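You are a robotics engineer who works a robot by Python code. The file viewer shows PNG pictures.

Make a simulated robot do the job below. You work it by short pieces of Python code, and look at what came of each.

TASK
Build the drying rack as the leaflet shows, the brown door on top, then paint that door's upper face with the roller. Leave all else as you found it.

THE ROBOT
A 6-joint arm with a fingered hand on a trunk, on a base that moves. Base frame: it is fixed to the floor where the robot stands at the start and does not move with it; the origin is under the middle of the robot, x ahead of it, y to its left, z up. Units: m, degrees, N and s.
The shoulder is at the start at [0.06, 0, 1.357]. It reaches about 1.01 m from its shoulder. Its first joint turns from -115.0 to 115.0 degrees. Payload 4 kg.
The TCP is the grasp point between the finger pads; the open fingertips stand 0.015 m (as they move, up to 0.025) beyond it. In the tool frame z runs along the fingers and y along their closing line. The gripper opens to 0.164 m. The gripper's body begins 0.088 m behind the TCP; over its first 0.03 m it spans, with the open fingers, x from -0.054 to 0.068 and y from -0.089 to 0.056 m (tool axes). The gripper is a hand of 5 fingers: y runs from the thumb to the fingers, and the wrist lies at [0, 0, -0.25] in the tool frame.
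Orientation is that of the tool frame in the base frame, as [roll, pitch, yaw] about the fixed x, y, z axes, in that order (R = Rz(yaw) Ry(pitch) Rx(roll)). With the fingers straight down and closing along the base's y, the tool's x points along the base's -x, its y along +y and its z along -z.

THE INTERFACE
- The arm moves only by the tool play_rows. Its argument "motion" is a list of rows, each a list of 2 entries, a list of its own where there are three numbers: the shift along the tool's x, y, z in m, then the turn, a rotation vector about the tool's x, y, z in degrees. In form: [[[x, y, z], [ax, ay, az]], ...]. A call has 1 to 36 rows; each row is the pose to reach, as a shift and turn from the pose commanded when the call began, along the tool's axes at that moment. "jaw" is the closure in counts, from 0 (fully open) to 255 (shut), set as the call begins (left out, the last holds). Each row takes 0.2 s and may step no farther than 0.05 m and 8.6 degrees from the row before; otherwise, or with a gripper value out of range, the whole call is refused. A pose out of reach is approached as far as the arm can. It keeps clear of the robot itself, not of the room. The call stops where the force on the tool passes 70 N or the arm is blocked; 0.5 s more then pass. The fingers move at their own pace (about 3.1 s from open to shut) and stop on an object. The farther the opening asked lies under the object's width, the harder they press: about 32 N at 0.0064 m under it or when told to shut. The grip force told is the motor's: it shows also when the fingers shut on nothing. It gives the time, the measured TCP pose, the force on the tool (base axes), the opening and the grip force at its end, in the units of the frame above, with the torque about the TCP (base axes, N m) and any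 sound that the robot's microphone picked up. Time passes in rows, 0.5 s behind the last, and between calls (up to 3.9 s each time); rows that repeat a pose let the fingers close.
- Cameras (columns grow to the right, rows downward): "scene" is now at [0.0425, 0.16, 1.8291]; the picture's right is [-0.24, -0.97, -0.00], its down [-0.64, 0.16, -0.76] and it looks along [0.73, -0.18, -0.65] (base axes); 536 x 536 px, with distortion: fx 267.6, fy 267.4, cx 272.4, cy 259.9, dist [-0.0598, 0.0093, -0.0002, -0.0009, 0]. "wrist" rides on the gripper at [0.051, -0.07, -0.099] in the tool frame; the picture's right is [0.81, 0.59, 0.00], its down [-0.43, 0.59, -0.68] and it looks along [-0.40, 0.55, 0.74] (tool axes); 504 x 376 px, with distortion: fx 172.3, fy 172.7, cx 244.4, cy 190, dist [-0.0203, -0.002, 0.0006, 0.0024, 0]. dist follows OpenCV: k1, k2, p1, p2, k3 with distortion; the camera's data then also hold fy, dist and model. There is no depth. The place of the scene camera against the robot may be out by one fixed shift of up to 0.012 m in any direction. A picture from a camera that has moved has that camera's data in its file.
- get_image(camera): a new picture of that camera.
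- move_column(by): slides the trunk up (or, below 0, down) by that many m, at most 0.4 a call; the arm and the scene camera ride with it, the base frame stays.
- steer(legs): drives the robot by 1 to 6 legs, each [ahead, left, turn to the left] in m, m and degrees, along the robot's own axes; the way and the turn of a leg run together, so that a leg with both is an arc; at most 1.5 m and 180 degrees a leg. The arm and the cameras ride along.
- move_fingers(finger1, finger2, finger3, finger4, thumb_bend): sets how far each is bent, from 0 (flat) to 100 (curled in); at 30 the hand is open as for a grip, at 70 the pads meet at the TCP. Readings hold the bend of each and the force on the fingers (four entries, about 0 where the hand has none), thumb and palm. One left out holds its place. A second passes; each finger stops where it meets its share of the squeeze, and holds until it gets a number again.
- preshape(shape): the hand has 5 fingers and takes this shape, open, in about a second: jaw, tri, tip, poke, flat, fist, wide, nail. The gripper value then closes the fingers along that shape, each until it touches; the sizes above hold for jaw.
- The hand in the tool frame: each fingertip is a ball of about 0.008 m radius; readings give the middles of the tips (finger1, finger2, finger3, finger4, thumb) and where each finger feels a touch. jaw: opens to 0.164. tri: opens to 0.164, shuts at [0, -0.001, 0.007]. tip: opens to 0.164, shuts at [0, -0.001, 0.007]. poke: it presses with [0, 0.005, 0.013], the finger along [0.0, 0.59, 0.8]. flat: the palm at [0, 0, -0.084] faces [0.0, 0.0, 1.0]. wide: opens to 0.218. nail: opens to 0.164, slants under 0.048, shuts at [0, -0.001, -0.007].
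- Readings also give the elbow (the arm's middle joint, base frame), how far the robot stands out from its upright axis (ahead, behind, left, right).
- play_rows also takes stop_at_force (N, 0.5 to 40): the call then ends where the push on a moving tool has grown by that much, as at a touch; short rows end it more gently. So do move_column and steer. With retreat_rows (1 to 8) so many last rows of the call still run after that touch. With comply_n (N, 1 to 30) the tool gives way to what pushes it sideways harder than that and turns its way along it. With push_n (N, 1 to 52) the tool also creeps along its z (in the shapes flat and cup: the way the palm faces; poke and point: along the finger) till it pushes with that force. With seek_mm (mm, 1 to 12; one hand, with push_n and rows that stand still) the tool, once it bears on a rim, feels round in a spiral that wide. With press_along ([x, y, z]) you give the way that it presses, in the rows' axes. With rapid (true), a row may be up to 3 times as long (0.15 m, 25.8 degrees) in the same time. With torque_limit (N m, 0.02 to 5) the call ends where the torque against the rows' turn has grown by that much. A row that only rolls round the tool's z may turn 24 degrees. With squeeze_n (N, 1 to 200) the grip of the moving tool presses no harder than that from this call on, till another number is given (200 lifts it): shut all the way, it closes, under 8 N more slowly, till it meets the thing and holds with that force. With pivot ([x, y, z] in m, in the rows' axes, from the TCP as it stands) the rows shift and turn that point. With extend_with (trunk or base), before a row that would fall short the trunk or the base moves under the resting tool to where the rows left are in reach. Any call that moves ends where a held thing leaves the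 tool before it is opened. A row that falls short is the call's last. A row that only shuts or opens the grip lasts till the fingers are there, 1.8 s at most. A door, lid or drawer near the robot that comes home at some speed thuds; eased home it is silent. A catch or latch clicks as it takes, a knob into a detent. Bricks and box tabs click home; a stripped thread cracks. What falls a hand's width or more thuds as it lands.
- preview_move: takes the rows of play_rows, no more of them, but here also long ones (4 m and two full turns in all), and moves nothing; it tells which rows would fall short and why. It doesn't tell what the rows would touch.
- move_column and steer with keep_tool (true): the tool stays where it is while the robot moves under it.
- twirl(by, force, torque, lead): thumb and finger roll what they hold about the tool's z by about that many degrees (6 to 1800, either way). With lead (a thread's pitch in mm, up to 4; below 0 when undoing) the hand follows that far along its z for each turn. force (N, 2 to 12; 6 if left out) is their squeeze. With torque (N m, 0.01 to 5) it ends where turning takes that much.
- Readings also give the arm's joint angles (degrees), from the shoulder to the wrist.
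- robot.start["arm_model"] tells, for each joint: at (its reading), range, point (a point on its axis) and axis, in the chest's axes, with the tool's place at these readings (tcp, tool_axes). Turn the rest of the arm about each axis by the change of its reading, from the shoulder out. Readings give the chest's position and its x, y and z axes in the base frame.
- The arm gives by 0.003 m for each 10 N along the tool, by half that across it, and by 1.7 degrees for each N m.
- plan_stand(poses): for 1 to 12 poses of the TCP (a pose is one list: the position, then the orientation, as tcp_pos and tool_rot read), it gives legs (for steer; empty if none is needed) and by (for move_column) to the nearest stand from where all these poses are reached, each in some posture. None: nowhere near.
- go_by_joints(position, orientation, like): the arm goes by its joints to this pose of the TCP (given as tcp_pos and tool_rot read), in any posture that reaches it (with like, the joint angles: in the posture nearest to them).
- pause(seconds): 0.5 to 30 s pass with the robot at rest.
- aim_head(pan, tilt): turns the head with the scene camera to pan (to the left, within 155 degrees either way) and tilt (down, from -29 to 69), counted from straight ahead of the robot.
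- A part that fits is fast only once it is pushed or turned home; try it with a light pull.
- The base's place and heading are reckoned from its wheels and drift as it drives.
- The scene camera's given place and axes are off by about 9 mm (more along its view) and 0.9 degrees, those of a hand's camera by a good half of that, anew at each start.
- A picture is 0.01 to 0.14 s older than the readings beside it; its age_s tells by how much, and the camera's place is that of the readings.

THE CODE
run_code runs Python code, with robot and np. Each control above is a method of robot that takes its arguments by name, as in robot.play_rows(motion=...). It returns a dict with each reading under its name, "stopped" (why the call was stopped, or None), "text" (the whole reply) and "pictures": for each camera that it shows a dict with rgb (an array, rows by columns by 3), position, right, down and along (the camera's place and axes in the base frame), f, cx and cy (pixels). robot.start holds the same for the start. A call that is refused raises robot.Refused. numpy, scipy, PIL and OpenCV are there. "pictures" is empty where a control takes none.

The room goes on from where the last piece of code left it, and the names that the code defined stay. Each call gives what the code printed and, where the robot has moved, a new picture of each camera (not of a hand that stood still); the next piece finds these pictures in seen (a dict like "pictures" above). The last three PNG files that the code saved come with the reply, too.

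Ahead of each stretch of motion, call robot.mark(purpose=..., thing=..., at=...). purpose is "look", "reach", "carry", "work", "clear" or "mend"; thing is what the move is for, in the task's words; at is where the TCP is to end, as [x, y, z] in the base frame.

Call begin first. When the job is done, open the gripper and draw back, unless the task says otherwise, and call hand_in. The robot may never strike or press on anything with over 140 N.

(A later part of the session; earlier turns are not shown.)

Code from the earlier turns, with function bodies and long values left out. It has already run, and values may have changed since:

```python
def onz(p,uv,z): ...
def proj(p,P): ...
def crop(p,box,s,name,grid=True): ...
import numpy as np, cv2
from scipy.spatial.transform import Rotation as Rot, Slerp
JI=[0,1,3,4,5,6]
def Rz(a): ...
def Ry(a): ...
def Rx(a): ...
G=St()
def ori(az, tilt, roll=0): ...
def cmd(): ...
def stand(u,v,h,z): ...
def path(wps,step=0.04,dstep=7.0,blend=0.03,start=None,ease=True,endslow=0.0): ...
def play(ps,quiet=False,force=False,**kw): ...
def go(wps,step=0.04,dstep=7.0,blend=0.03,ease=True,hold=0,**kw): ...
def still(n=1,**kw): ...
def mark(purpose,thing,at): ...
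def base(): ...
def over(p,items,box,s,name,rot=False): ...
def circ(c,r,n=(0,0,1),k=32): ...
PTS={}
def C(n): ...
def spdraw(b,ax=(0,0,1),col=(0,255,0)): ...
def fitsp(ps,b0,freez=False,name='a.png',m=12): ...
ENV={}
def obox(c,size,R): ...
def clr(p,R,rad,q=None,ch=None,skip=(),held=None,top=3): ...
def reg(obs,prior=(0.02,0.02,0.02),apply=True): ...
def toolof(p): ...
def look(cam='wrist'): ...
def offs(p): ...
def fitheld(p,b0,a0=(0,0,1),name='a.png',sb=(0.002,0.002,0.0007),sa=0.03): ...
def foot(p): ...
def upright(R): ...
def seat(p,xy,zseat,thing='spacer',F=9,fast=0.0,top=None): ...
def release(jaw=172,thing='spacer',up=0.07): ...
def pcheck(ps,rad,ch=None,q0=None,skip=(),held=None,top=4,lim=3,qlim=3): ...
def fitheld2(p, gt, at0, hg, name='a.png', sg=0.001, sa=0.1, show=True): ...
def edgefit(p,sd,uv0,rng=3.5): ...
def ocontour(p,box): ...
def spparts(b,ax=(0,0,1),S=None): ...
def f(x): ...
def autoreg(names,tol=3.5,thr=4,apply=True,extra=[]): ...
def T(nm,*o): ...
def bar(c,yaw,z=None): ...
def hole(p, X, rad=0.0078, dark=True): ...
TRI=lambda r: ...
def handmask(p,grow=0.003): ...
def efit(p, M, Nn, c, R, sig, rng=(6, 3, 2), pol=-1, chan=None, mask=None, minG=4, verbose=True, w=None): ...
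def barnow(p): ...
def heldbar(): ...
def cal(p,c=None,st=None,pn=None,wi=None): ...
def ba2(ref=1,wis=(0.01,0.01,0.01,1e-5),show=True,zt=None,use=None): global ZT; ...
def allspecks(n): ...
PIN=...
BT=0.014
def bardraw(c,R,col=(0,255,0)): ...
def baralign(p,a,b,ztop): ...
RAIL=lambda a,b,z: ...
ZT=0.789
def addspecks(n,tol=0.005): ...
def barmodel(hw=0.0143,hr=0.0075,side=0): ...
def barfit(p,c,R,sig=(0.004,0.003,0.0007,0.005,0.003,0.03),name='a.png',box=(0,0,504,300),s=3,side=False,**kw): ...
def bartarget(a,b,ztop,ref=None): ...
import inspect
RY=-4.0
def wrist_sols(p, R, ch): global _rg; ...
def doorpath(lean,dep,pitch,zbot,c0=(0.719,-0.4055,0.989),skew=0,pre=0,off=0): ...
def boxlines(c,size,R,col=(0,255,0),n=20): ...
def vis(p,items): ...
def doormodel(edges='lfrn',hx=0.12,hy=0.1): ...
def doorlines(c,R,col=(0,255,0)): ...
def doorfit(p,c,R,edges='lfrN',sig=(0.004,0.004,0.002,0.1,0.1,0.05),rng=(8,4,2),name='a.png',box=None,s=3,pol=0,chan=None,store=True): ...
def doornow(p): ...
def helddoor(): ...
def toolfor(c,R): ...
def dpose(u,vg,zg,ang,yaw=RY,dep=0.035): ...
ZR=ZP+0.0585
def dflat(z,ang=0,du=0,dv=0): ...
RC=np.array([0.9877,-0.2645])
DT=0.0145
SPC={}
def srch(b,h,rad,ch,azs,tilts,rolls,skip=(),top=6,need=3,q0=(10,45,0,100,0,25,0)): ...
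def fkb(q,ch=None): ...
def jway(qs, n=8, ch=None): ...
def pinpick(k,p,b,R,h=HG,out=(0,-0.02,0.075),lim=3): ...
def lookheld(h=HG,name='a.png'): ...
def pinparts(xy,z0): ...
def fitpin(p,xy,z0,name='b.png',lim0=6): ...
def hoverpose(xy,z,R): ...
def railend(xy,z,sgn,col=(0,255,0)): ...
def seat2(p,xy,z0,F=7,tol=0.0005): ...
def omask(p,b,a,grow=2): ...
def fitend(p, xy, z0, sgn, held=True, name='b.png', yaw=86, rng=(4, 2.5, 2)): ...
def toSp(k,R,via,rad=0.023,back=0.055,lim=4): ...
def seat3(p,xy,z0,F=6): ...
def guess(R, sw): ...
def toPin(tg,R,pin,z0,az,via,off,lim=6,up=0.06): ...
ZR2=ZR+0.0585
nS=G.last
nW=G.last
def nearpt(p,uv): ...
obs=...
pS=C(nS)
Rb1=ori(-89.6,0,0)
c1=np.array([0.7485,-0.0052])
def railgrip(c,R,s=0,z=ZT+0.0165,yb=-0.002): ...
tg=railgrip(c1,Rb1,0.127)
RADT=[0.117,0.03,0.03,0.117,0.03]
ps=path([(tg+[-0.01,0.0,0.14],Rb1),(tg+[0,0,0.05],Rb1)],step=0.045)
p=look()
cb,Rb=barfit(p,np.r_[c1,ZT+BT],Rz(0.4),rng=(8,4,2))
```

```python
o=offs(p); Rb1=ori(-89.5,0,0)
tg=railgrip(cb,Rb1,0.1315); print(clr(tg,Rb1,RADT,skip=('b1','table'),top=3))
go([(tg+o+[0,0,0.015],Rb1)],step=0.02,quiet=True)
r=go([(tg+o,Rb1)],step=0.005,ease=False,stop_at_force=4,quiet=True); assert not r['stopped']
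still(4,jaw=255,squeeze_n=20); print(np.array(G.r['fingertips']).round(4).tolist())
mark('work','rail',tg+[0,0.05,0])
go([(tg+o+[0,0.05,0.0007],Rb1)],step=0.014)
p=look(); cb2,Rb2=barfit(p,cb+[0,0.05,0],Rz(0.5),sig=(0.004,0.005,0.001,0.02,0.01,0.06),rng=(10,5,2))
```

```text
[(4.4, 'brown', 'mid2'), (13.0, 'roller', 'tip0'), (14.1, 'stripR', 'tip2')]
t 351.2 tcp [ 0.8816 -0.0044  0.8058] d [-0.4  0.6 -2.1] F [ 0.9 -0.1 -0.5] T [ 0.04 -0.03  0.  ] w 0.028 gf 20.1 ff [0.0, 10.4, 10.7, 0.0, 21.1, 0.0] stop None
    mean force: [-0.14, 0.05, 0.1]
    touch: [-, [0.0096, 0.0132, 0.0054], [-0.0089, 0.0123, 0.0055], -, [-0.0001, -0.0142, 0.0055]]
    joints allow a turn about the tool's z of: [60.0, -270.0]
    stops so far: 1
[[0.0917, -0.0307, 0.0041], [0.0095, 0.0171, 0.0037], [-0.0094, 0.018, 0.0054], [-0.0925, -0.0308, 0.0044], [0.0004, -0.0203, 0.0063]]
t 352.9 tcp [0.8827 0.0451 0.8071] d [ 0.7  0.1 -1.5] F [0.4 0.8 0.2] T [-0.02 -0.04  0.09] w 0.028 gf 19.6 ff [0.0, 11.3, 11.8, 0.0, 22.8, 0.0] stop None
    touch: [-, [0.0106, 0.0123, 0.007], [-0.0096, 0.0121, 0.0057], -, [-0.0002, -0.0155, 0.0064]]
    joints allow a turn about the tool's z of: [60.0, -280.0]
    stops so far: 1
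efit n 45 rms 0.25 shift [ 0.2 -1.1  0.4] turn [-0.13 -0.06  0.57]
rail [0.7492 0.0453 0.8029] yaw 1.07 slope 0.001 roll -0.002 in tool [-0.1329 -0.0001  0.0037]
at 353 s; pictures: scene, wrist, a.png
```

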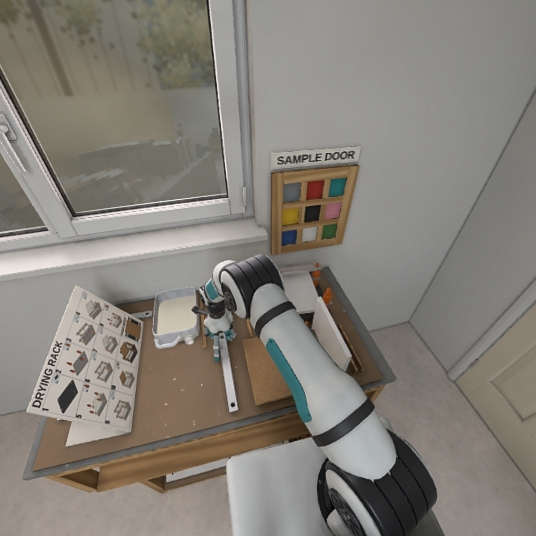

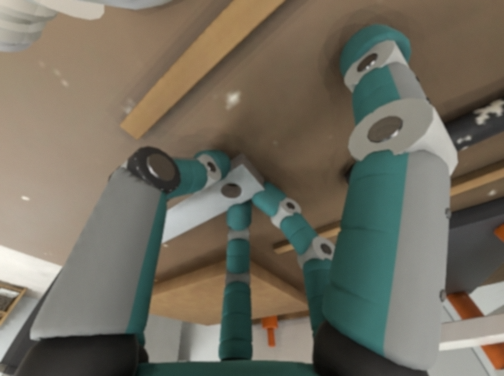

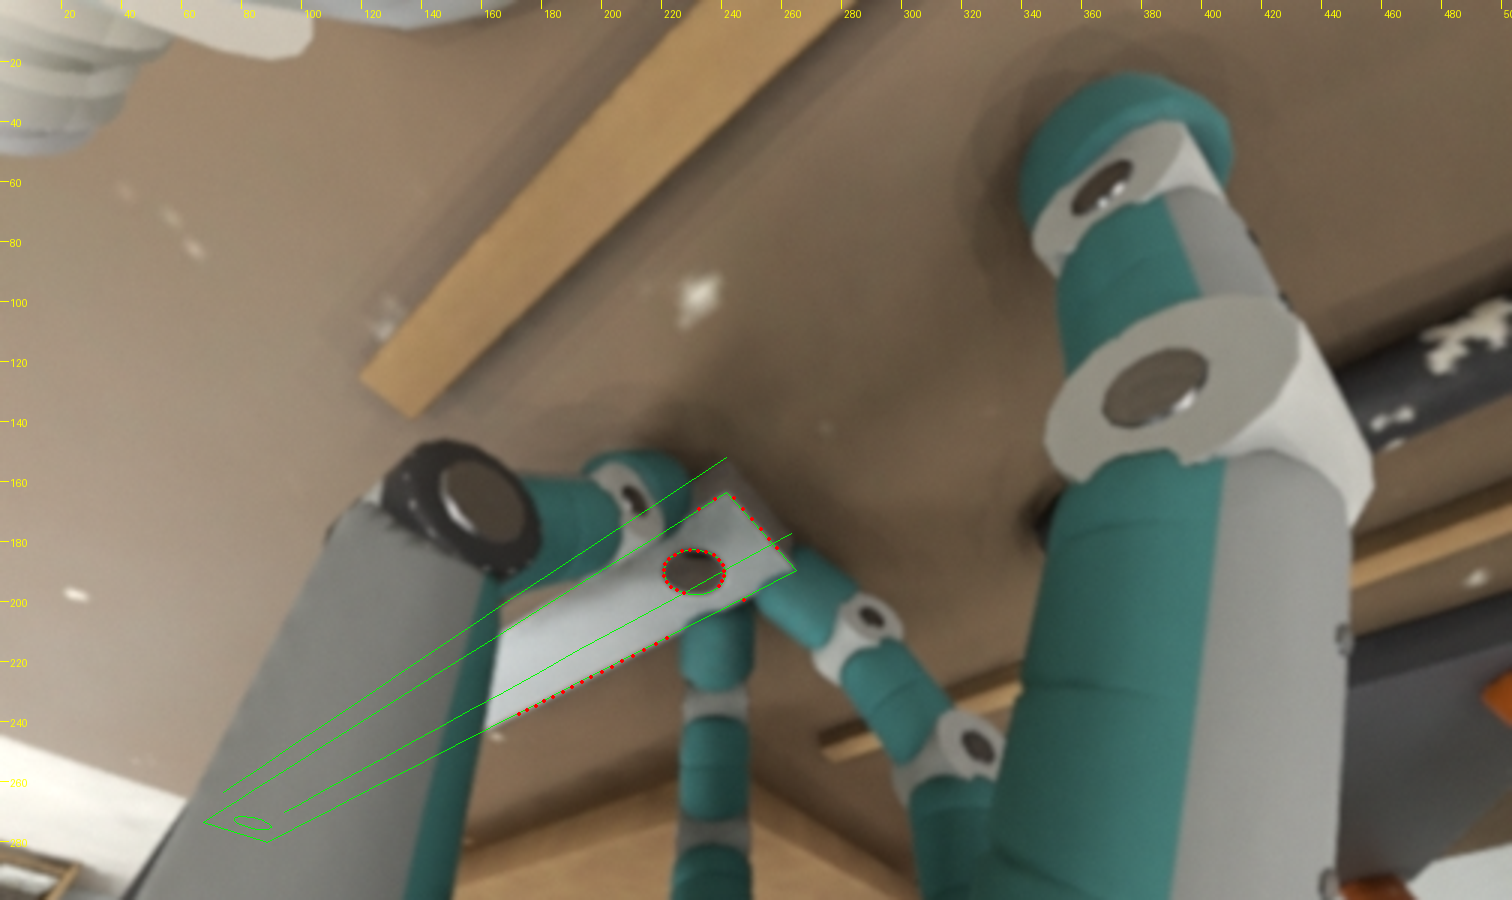

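```python
o=offs(p); Rb1=ori(-88.9,0,0); tg=railgrip(cb2,Rb1,0.0,yb=-0.001); print(clr(tg,Rb1,[0.117,0.032,0.032,0.117,0.032],skip=('b1','table'),top=2))
mark('reach','rail',tg)
still(2,jaw=180,quiet=True); t,Rr=cmd()
go([(t+[-0.02,0,0.003],Rb1),(tg+o+[0.02,0,0.003],Rb1),(tg+o,Rb1)],step=0.03,blend=0.01,quiet=True)
still(4,jaw=255,squeeze_n=25)
ENV.pop('b1'); mark('carry','rail',[0.912,-0.26,ZR2+0.003])
go([(tg+o+[0,0,0.06],Rb1),(tg+o+[0.02,-0.02,0.14],Rb1)],step=0.035,quiet=True)
p=look(); Rt=toolof(p)[1]; G.barc=np.array([0,-0.0005,0.0035]); G.barR=Rt.T@Rz(1.1)
cb,Rb=barfit(p,*barnow(p),sig=(0.003,0.003,0.001,0.05,0.02,0.05),rng=(6,4,2),side=True)
```

```text
[(15.9, 'brown', 'mid2'), (18.8, 'stripL', 'tip0')]
t 358.6 tcp [0.7505 0.0439 0.8073] d [ 1.4 -0.  -1. ] F [ 0.1 -0.2  0.2] T [-0.02  0.   -0.02] w 0.0289 gf 24.8 ff [0.0, 12.7, 11.0, 0.1, 23.9, 0.0] stop None
    mean force: [0.0, 0.01, 0.25]
    touch: [-, [0.0089, 0.012, 0.0061], [-0.0099, 0.011, 0.0045], -, [-0.0006, -0.016, 0.0057]]
    joints allow a turn about the tool's z of: [60.0, -280.0]
    stops so far: 1
efit n 100 rms 0.28 shift [ 1.5  1.2 -2. ] turn [-1.07  0.52 -0.09]
rail [0.7714 0.0261 0.941 ] yaw 1.00 slope -0.009 roll -0.019 in tool [ 0.0015 -0.0017  0.0055]
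at 360 s; pictures: scene, wrist, a.png
```

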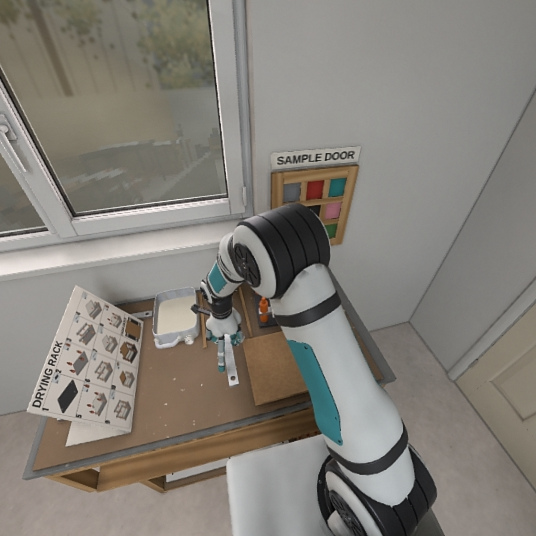

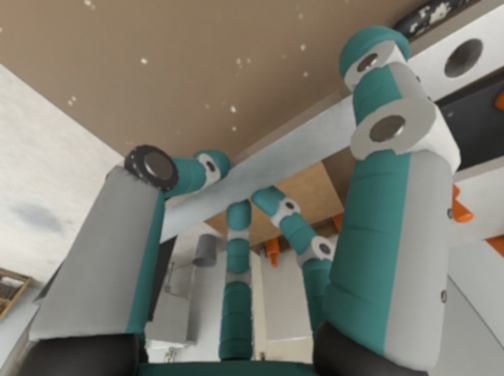

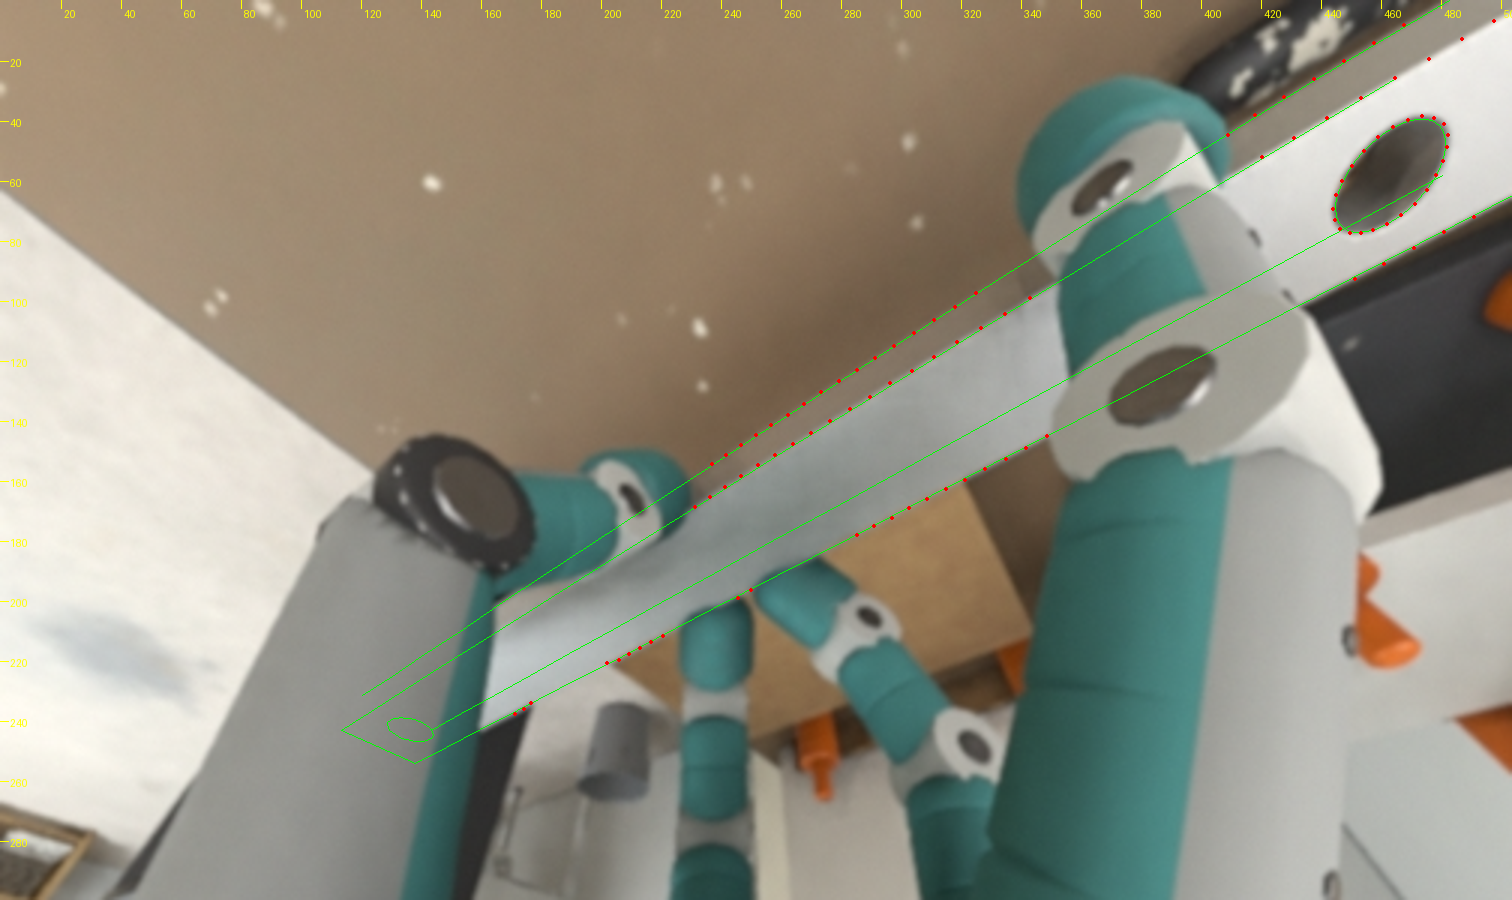

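```python
PIN['NL']=np.array([0.9218,-0.1305]); PIN['NR']=np.array([0.9036,-0.3898])
t,Rr=cmd(); t1,R1=bartarget('NL','NR',ZR+0.073+BT+0.010); sl=Slerp([0,1],Rot.from_matrix([Rr,R1]))
ps=path([(np.array([0.83,-0.05,0.995]),sl(0.45).as_matrix()),(np.array([0.905,-0.17,0.995]),sl(0.95).as_matrix()),(t1+[0,0.01,0.018],R1),(t1,R1)],step=0.035,dstep=7)
pcheck(ps,[0.1,0.022,0.022,0.1,0.021],held=heldbar(),lim=8)
play(ps)
p=look(); nW=G.last; pS=look('scene')
cb,Rb=barfit(p,*barnow(p),sig=(0.002,0.002,0.001,0.03,0.02,0.03),rng=(4,3,2),side=True)
print('holes',(cb+Rb[:,0]*0.13).round(4),(cb-Rb[:,0]*0.13).round(4))
for k in('NL','NR'): fitsp([p],np.r_[PIN[k],ZR],name='b.png' if k=='NL' else 'c.png',m=6)
```

```text
n 17 maxerr 0.0 qmin [-21.  36.   0.  79.   0.  36.  -5.] qmax [  8.  50.   0. 107.   1.  53. 107.] end [ 8. 50.  0. 79.  0. 52. -5.] dq 9
  clear [(11.2, 'NL2', 'held', 16), (11.2, 'NR2', 'held', 16), (15.9, 'door1', 'held', 11), (69.1, 'NL1', 'held', 16)]
t 364.3 tcp [ 0.9144 -0.262   0.9662] d [-0.  -0.2 -1.8] F [ 0.1  1.1 -1.1] T [-0.02 -0.03  0.03] w 0.0293 gf 24.7 ff [0.1, 15.1, 13.2, 0.0, 28.3, 0.1] stop None
    touch: [-, [0.0124, 0.0115, 0.0063], [-0.0109, 0.0116, 0.0052], -, [0.0004, -0.0171, 0.0059]]
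    joints allow a turn about the tool's z of: [170.0, -160.0]
    stops so far: 1
efit n 78 rms 0.41 shift [-0.1  0.8 -0. ] turn [ 0.31 -0.21  0.39]
rail [ 0.9126 -0.2608  0.9614] yaw 86.17 slope -0.002 roll 0.007 in tool [ 0.0014 -0.0025  0.0055]
holes [ 0.9213 -0.1311  0.9611] [ 0.9039 -0.3905  0.9616]
spacer [ 0.9217 -0.1301  0.8655] rms 0.49 n 121
spacer [ 0.9036 -0.3898  0.8655] rms 0.00 n 1
at 364 s; pictures: scene, wrist, a.png, b.png, c.png
```

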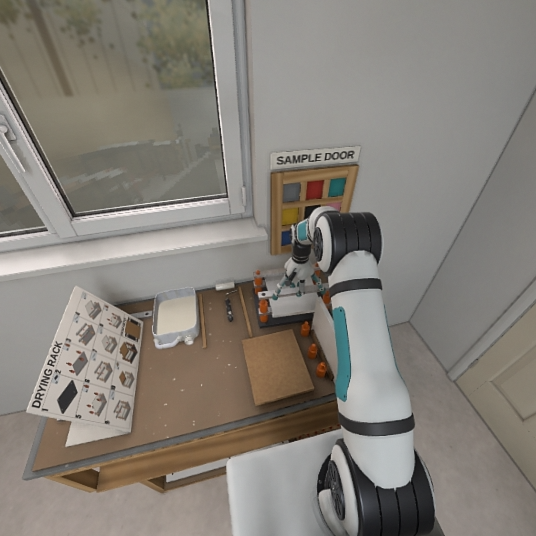

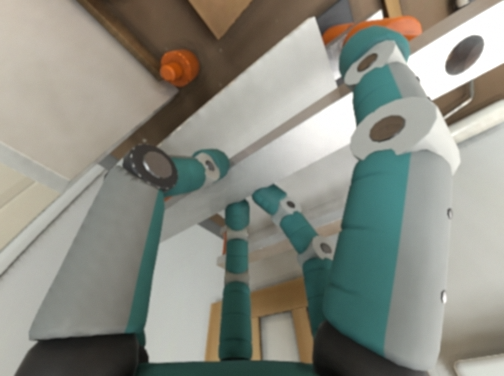

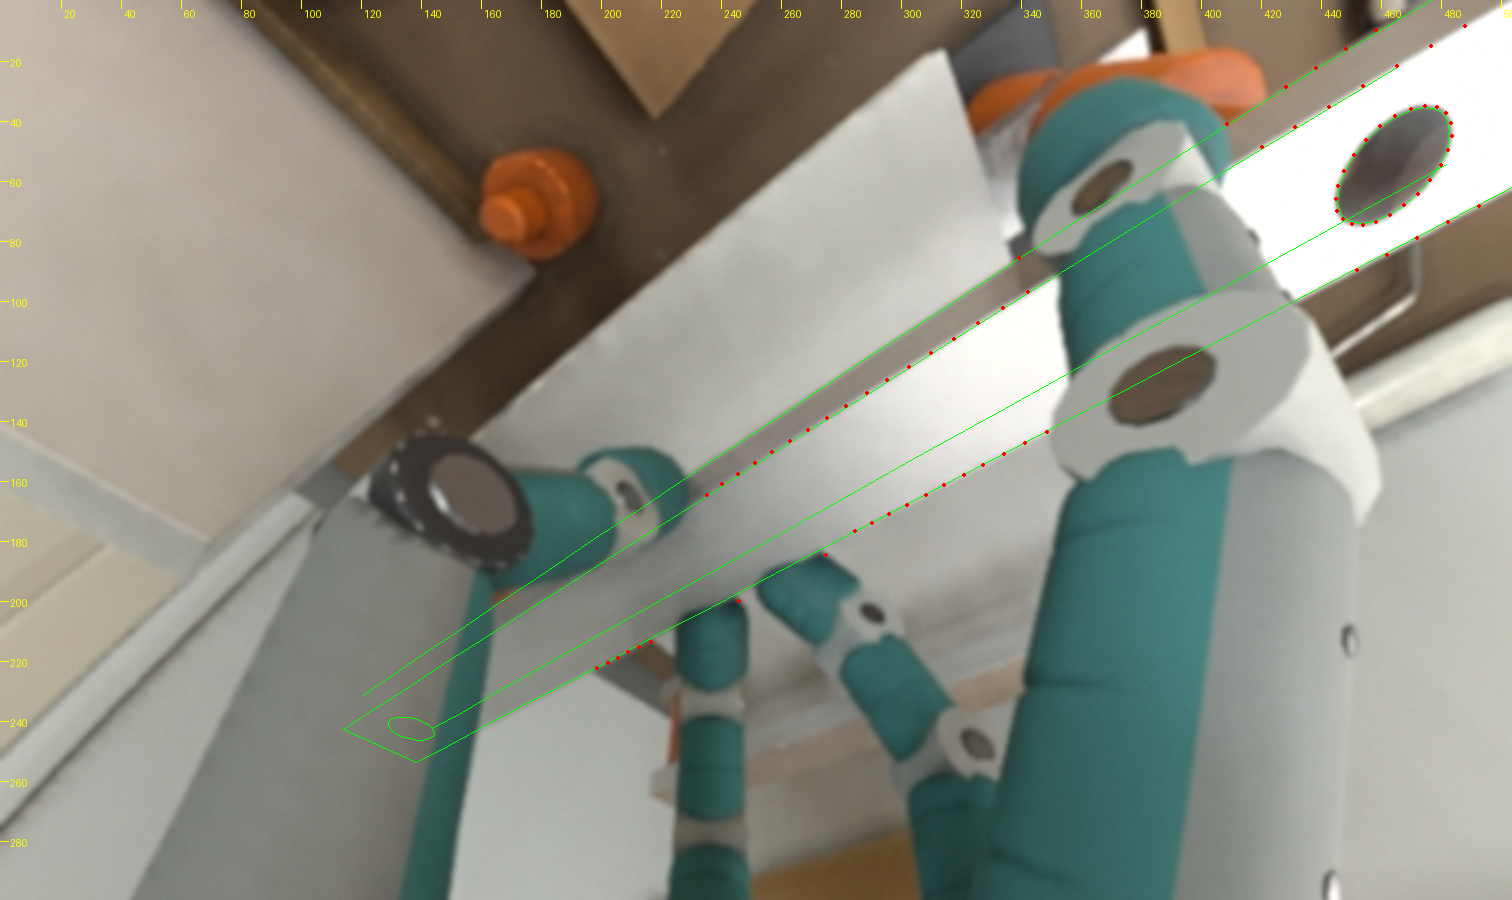

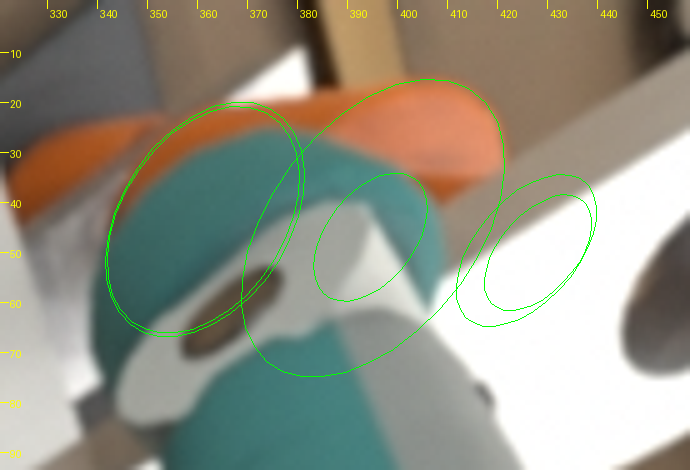

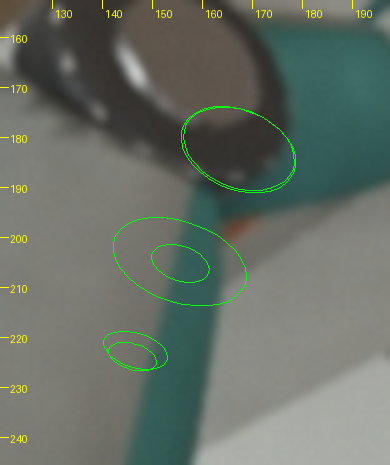

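```python
PIN['NL']=np.array([0.9217,-0.1301]); PIN['NR']=np.array([0.9036,-0.3895])
t1,R1=baralign(p,'NL','NR',ZR+0.073+BT+0.004); print(t1-cmd()[0],np.degrees(Rot.from_matrix(R1@cmd()[1].T).as_rotvec()))
mark('work','rail',t1-[0,0,0.033])
go([(t1,R1)],step=0.005,quiet=True)
r=go([(t1+[0,0,-0.040],R1)],step=0.003,ease=False,stop_at_force=4.5)
p=look(); pS=look('scene')
print(barnow(p)[0],'target',ZR2)
crop(pS,(240,250,345,340),9,'b.png')
```

```text
[ 0.      0.001  -0.0048] [ 0.0743 -0.4123 -0.1632]
t 367.1 tcp [ 0.9134 -0.2606  0.9463] d [-1.   0.2 23.2] F [ 0.8  0.9 -1.1] T [-0.07 -0.01 -0.01] w 0.0299 gf 25.1 ff [0.0, 15.3, 13.8, 0.1, 28.8, 0.2] stop stopped in row 8: the force on the tool changed by as much as was asked; the commanded pose now lies on the row's line, as far along as the tool got
    touch: [-, [0.0118, 0.011, 0.0059], [-0.013, 0.0113, 0.0049], -, [-0.0005, -0.0169, 0.0059]]
    joints allow a turn about the tool's z of: [170.0, -160.0]
    stops so far: 1
    stopped in row 8: the force on the tool changed by as much as was asked; the commanded pose now lies on the row's line, as far along as the tool got
[ 0.9129 -0.2594  0.9416] target 0.924
at 367 s; pictures: scene, wrist, b.png
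```

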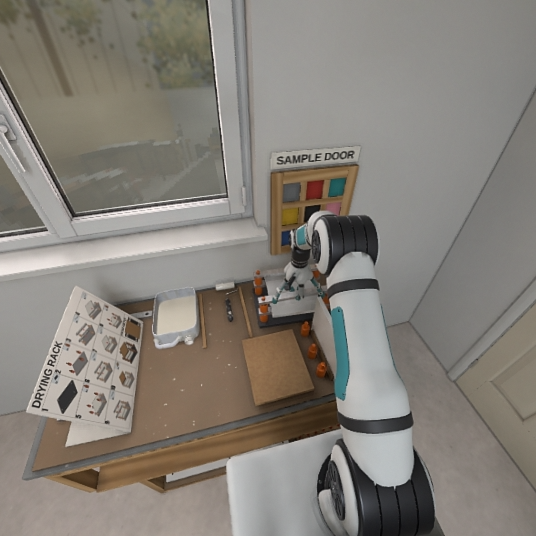

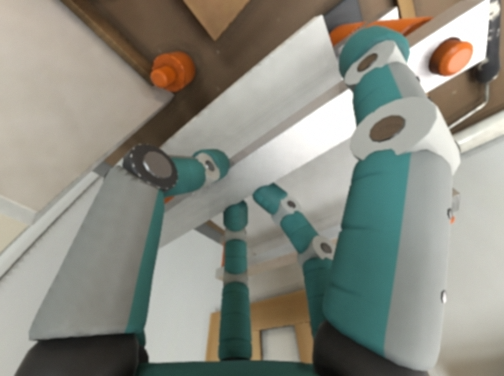

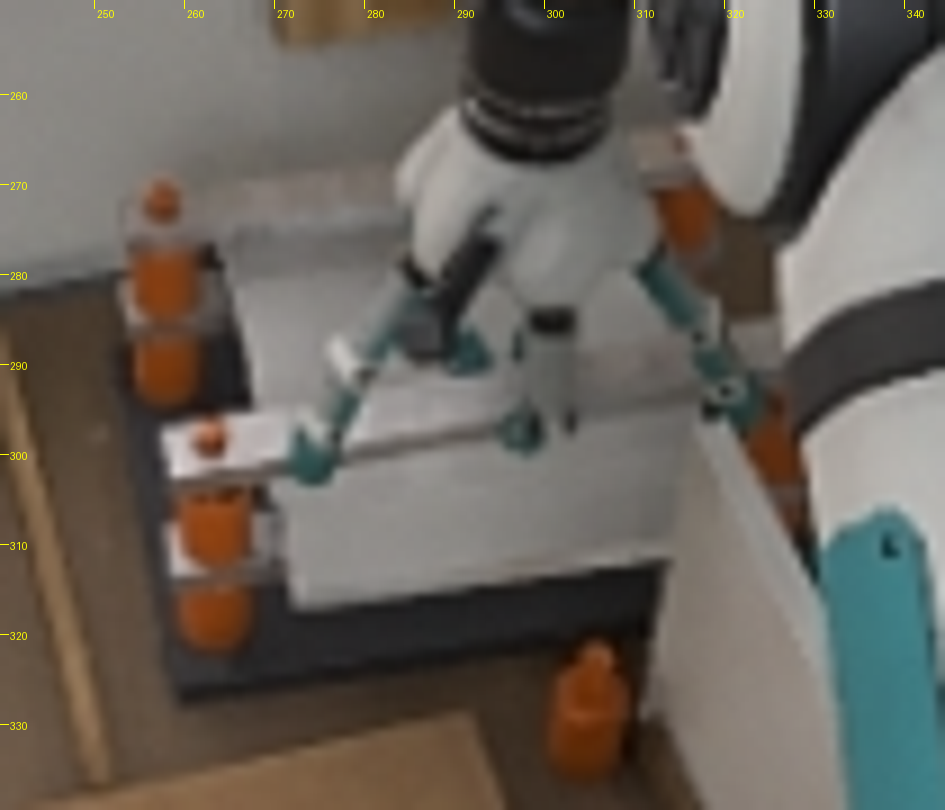

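```python
c0,R0=barnow(p)
cb,Rb=barfit(p,c0+[0,0,0.002],R0@Ry(3.5),sig=(0.003,0.003,0.001,0.05,0.03,0.03),rng=(6,4,2),side=True)
print('holes',(cb+Rb[:,0]*0.13).round(4),(cb-Rb[:,0]*0.13).round(4))
bB=fitsp([p],ENV['B'][1],name=None,m=6); print(ENV['B'][1])
cd,Rd=doorfit(p,[0.989,-0.2645,ZR+DT],Rz(RY),edges='l',sig=(0.004,1e-4,1e-4,1e-3,1e-3,0.03),rng=(5,3,2),name=None,store=False)
it=spdraw(np.r_[PIN['NR'],ZR])+spdraw(np.r_[PIN['FR'],ZR],col=(0,255,255))+bardraw(cb,Rb,(255,255,0))+bardraw(np.array([1.0625,-0.268,ZR2]),Rz(86),(255,0,255))
over(p,vis(p,it),(130,170,260,300),9,'b.png')
```

```text
efit n 76 rms 0.40 shift [ 0.   0.3 -1.5] turn [ 0.25  1.09 -0.58]
rail [ 0.9126 -0.2594  0.9421] yaw 85.28 slope -0.085 roll 0.007 in tool [ 0.0013 -0.0028  0.005 ]
holes [ 0.9232 -0.1303  0.9311] [ 0.9019 -0.3885  0.9531]
spacer [ 0.827  -0.2776  0.7894] rms 0.29 n 170
[ 0.8266 -0.2762  0.7894]
efit n 41 rms 0.34 shift [-1.1  0.  -0. ] turn [ 0.   -0.   -0.89]
door [ 0.9879 -0.2644  0.88  ] xyz [ 0.   -0.   -4.89]
at 367 s; pictures: a.png, b.png
```

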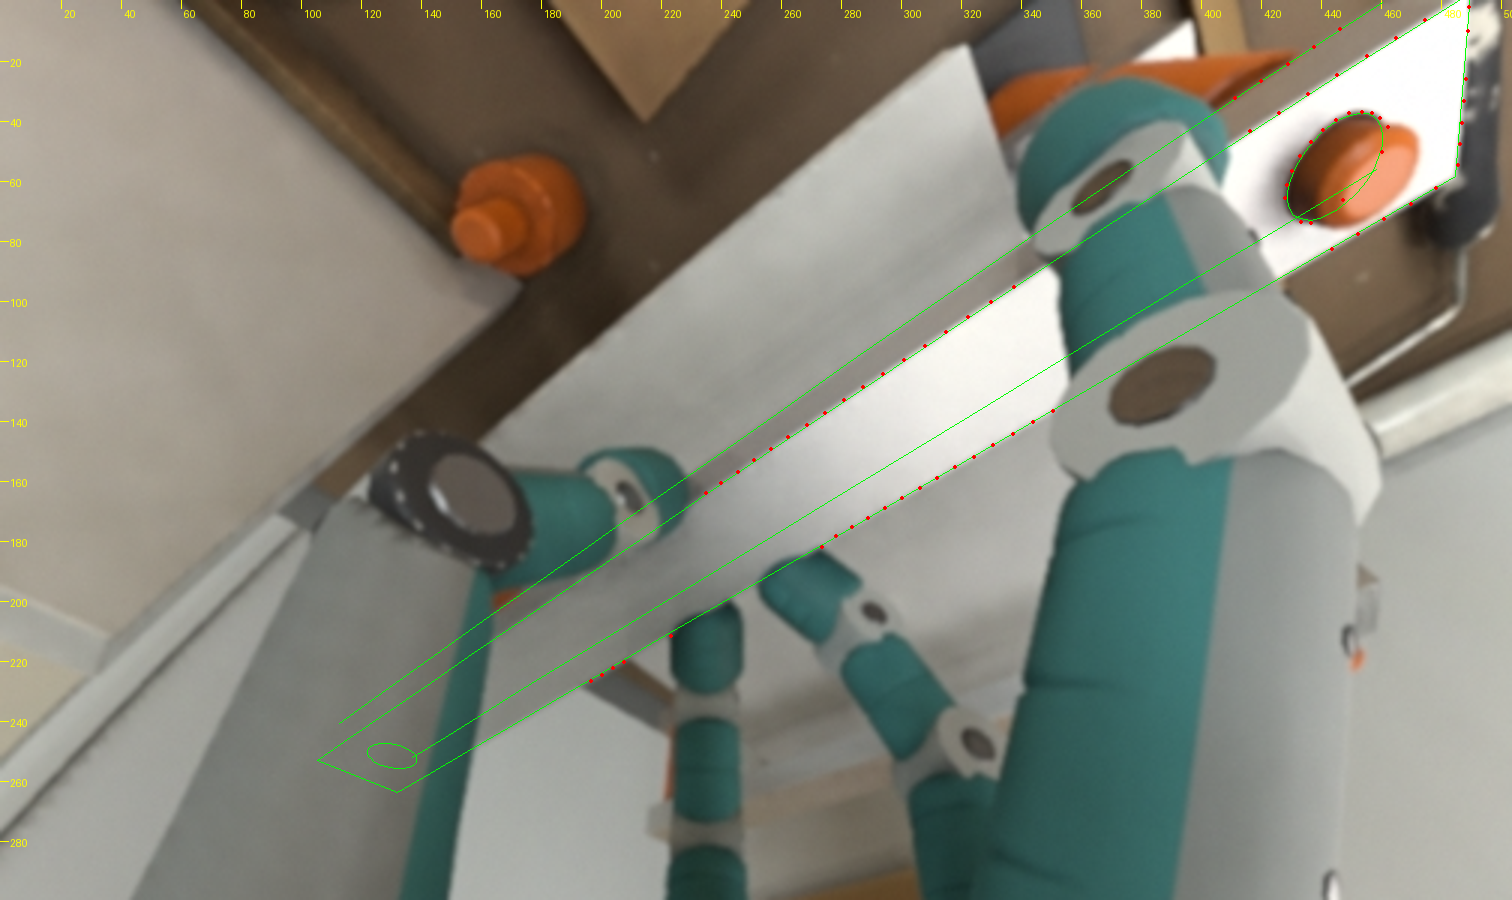

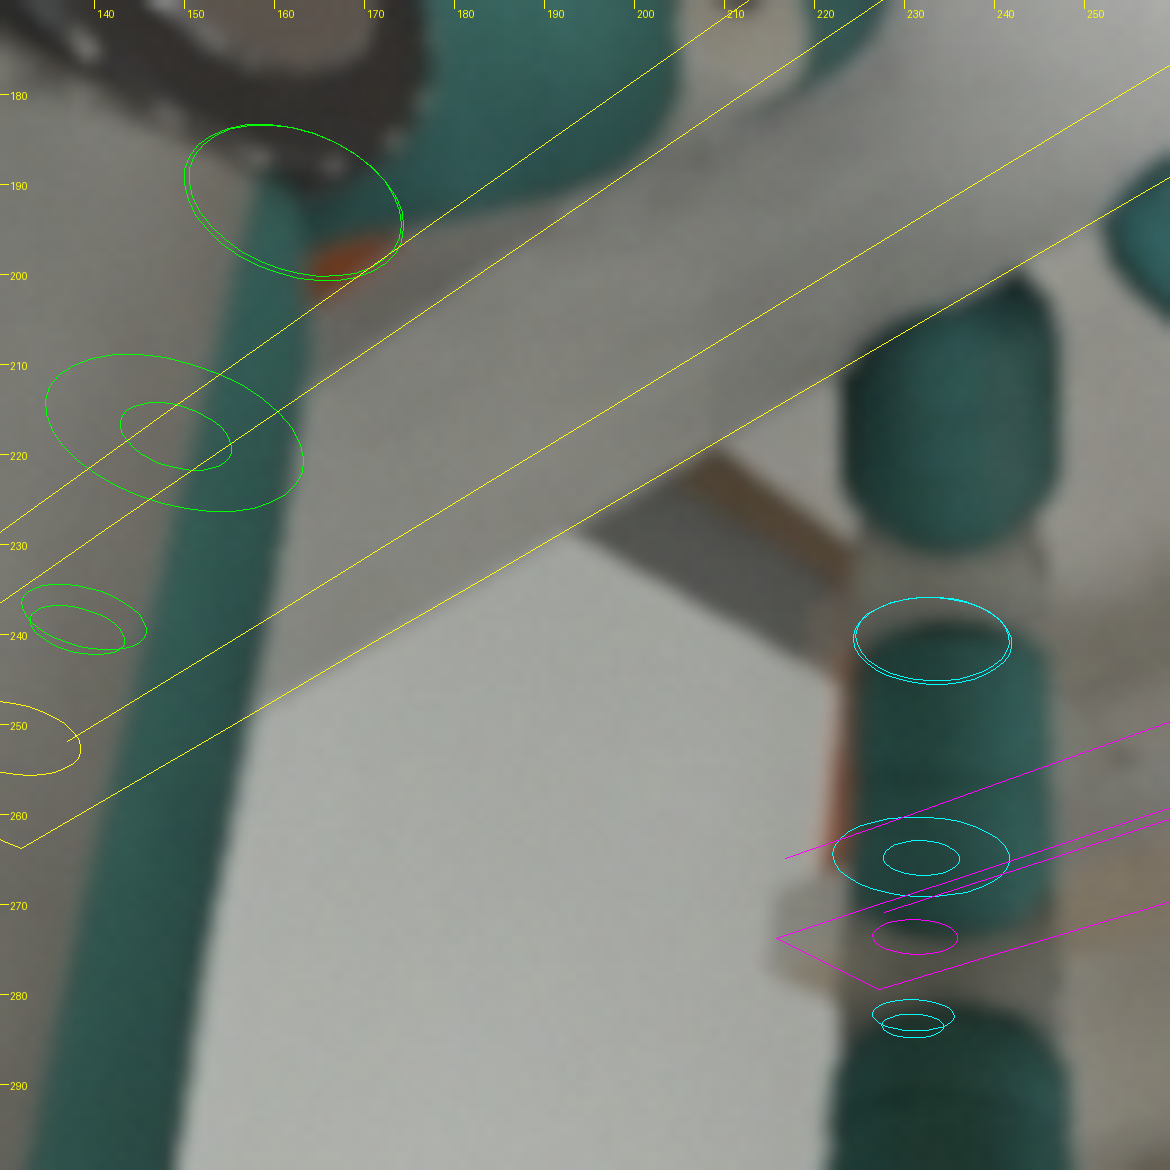

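```python
t,Rr=cmd(); hl=cb+Rb[:,0]*0.13; hr=cb-Rb[:,0]*0.13; tt_=toolof(p)[0]; oo=t-tt_
def about(t,R,c,rv): M=Rot.from_rotvec(np.radians(rv)).as_matrix(); return c+M@(t-c),M@R
t2,R2=about(t,Rr,hr+oo,Rz(-4)@[2.5,0,0])
go([(t2,R2)],step=0.003,dstep=1.2,ease=False,quiet=True)
dn=[float(x) for x in R2.T@[0,0,-1.]]
ps=[about(t2,R2,hl+oo,[0,0,0.9*min(1,(i+1)/7)]) for i in range(11)]
play(ps,push_n=2.5,press_along=dn)
p=look(); c0,R0=barnow(p); print(c0)
cb,Rb=barfit(p,c0,R0,sig=(0.003,0.003,0.001,0.05,0.05,0.03),rng=(10,6,4,2),side=True)
print('holes',(cb+Rb[:,0]*0.13).round(4),(cb-Rb[:,0]*0.13).round(4))
```

```text
t 370.9 tcp [ 0.9165 -0.2619  0.9457] d [ 1.1 -1.4 -6.2] F [-0.5 -0.  -1.4] T [ 0.    0.   -0.02] w 0.0296 gf 25.0 ff [0.1, 15.6, 12.4, 0.0, 28.0, 0.1] stop None
    mean force: [0.09, 0.13, -0.6]
    touch: [-, [0.0136, 0.0111, 0.0056], [-0.0139, 0.0114, 0.0061], -, [-0.0001, -0.0172, 0.0054]]
    joints allow a turn about the tool's z of: [180.0, -160.0]
    stops so far: 1
[ 0.9132 -0.2609  0.9399]
efit n 85 rms 0.18 shift [-0.1 -0.3 -0.3] turn [ 0.75 -1.7   0.37]
rail [ 0.9135 -0.2611  0.9396] yaw 86.52 slope -0.008 roll 0.022 in tool [ 0.0012 -0.0025  0.0053]
holes [ 0.9214 -0.1313  0.9385] [ 0.9056 -0.3908  0.9406]
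at 371 s; pictures: scene, wrist, a.png
```

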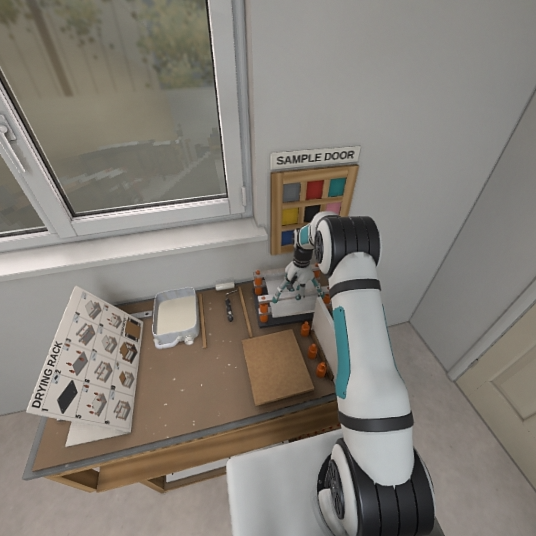

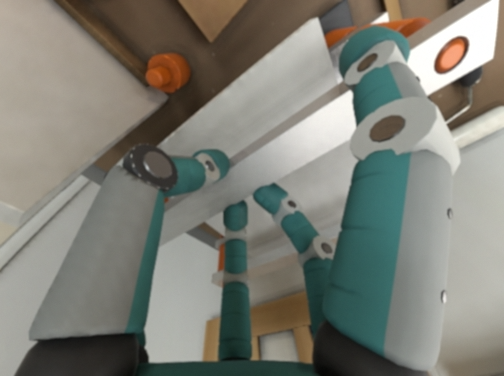

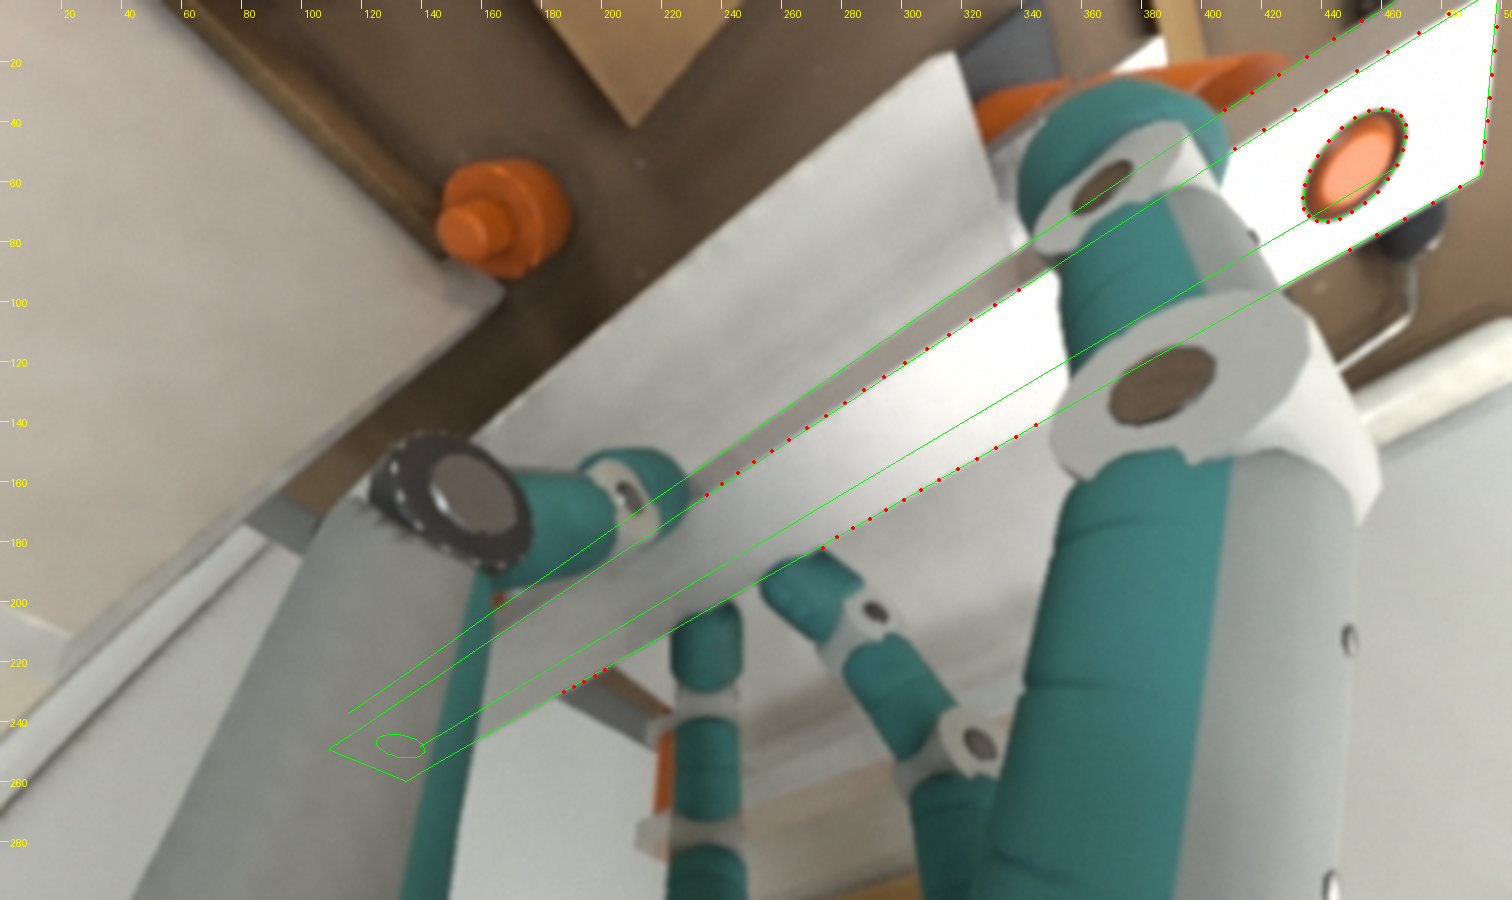

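```python
t,Rr=cmd()
r=go([(t+[0,0,-0.023],Rr)],step=0.003,ease=False,stop_at_force=6)
p=look(); print(barnow(p)[0],ZR2)
ENV['railN2']=obox([0.9127,-0.26,ZR2-0.007],[0.3,0.028,0.014],Rz(86)); ENV['doorL1']=obox([0.9885,-0.2645,ZR+DT/2],[0.24,0.2,DT],Rz(-4.4))
def doorpath(lean,dep,pitch,zbot,c0=(0.719,-0.315,0.989),skew=0,off=0):
    Rn=Ry(-lean)@ori(90,0,180); R0=Ry(-lean)@ori(90+skew,0,180); tip=np.array(c0)+[off,0,-dep]; t0=tip-Rn@[0,0.009,0.007]
    M=Rz(RY)@Rx(90-pitch); tipf=np.r_[RC,zbot+DT/2]+Rz(RY)@[off,-0.1+dep,0]; tf=tipf-M@Rn@[0,0.009,0.007]
    return (t0,R0),(tf,M@R0)
for bv in (-0.6,-0.7,-0.8):
  for cz in (1.246,1.15):
    ch=stand(0.235,bv,0,cz)
    for lean,skew,off in ((8,0,0.006),(14,0,0.01)):
        a,b=doorpath(lean,0.035,3,ZR2,skew=skew,off=off); m=(b[0]+[0,-0.03,0.17],Rz(RY)@Rx(15)@a[1])
        Qs=[wrist_sols(*x,ch) for x in (a,m,b)]
        print(bv,cz,lean,*['%s %.0f'%(q[JI].round(0),e) for q,e in Qs],clr(*b,0.02,Qs[2][0],ch,skip=('door1',),top=2),clr(*b,0.04,Qs[2][0],ch,skip=('door1',),top=2))
```

```text
t 373.0 tcp [ 0.9158 -0.2615  0.9301] d [-0.8  0.4  7.4] F [0.6 0.1 0.6] T [ 0.03 -0.01 -0.02] w 0.0296 gf 24.2 ff [0.1, 16.3, 12.5, 0.1, 28.7, 0.1] stop stopped in row 8: the force on the tool changed by as much as was asked; the commanded pose now lies on the row's line, as far along as the tool got
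    touch: [-, [0.0126, 0.0109, 0.0058], [-0.0131, 0.011, 0.0068], -, [0.0013, -0.0171, 0.0065]]
    joints allow a turn about the tool's z of: [180.0, -160.0]
    stops so far: 1
    stopped in row 8: the force on the tool changed by as much as was asked; the commanded pose now lies on the row's line, as far along as the tool got
[ 0.9133 -0.2601  0.9254] 0.924
-0.6 1.246 8 [-37.  34. 111. -10.  29. 135.] 0 [-15.  47.  63.  14.  57. 104.] 0 [-2. 85. 56. 99. 79. 39.] 0 [(11.2, 'doorL1', 'prox2'), (14.7, 'NR2', 'prox2')] [(1.2, 'doorL1', 'mid2'), (9.3, 'NR2', 'prox2')]
-0.6 1.246 14 [-38.  33. 115. -22.  23. 148.] 0 [-15.  44.  70.  12.  48. 105.] 0 [ -2.  82.  63. 105.  76.  33.] 0 [(8.8, 'railN2', 'palm'), (9.1, 'doorL1', 'prox2')] [(-0.8, 'doorL1', 'mid2'), (7.4, 'NR2', 'prox2')]
-0.6 1.15 8 [-37.  23. 111.  -7.  40. 132.] 0 [-15.  44.  56.  12.  68. 106.] 0 [-2. 71. 68. 98. 79. 41.] 0 [(11.2, 'doorL1', 'prox2'), (14.7, 'NR2', 'prox2')] [(1.2, 'doorL1', 'mid2'), (9.3, 'NR2', 'prox2')]
-0.6 1.15 14 [-38.  21. 114. -15.  34. 140.] 0 [-15.  39.  64.  11.  59. 107.] 0 [ -2.  68.  74. 105.  75.  36.] 0 [(8.8, 'railN2', 'palm'), (9.1, 'doorL1', 'prox2')] [(-0.8, 'doorL1', 'mid2'), (7.4, 'NR2', 'prox2')]
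-0.7 1.246 8 [-45.  41.  97.  -9.  36. 142.] 0 [-23.  54.  51.  11.  61. 113.] 0 [-11.  87.  51. 105.  73.  40.] 0 [(11.2, 'doorL1', 'prox2'), (14.7, 'NR2', 'prox2')] [(1.2, 'doorL1', 'mid2'), (9.3, 'NR2', 'prox2')]
-0.7 1.246 14 [-46.  40. 101. -20.  31. 153.] 0 [-23.  50.  59.   8.  51. 115.] 0 [-11.  83.  59. 112.  70.  34.] 0 [(8.8, 'railN2', 'palm'), (9.1, 'doorL1', 'prox2')] [(-0.8, 'doorL1', 'mid2'), (7.4, 'NR2', 'prox2')]
-0.7 1.15 8 [-45.  32.  97.  -8.  46. 140.] 0 [-23.  53.  41.  10.  73. 116.] 0 [-11.  72.  64. 105.  73.  41.] 0 [(11.2, 'doorL1', 'prox2'), (14.7, 'NR2', 'prox2')] [(1.2, 'doorL1', 'mid2'), (9.3, 'NR2', 'prox2')]
-0.7 1.15 14 [-46.  30. 101. -15.  41. 147.] 0 [-23.  47.  51.   7.  63. 117.] 0 [-11.  69.  71. 112.  69.  36.] 0 [(8.8, 'railN2', 'palm'), (9.1, 'doorL1', 'prox2')] [(-0.8, 'doorL1', 'mid2'), (7.4, 'NR2', 'prox2')]
-0.8 1.246 8 [-51.  51.  79.  -9.  45. 147.] 0 [-30.  74.  16.   8.  75. 124.] 0 [-19.  92.  39. 109.  65.  44.] 0 [(11.2, 'doorL1', 'prox2'), (14.7, 'NR2', 'prox2')] [(1.2, 'doorL1', 'mid2'), (9.3, 'NR2', 'prox2')]
-0.8 1.246 14 [-53.  49.  83. -17.  41. 155.] 0 [-31.  62.  37.   5.  60. 125.] 0 [-20.  88.  49. 118.  63.  37.] 0 [(8.8, 'railN2', 'palm'), (9.1, 'doorL1', 'prox2')] [(-0.8, 'doorL1', 'mid2'), (7.4, 'NR2', 'prox2')]
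-0.8 1.15 8 [-51.  42.  79.  -8.  54. 145.] 0 [-30.  69.  12.   8.  83. 125.] 14 [-19.  77.  55. 110.  65.  44.] 0 [(11.2, 'doorL1', 'prox2'), (14.7, 'NR2', 'prox2')] [(1.2, 'doorL1', 'mid2'), (9.3, 'NR2', 'prox2')]
-0.8 1.15 14 [-53.  41.  83. -15.  49. 152.] 0 [-31.  68.  14.   4.  78. 126.] 0 [-20.  73.  62. 117.  62.  38.] 0 [(8.8, 'railN2', 'palm'), (9.1, 'doorL1', 'prox2')] [(-0.8, 'doorL1', 'mid2'), (7.4, 'NR2', 'prox2')]
at 373 s; pictures: scene, wrist
```

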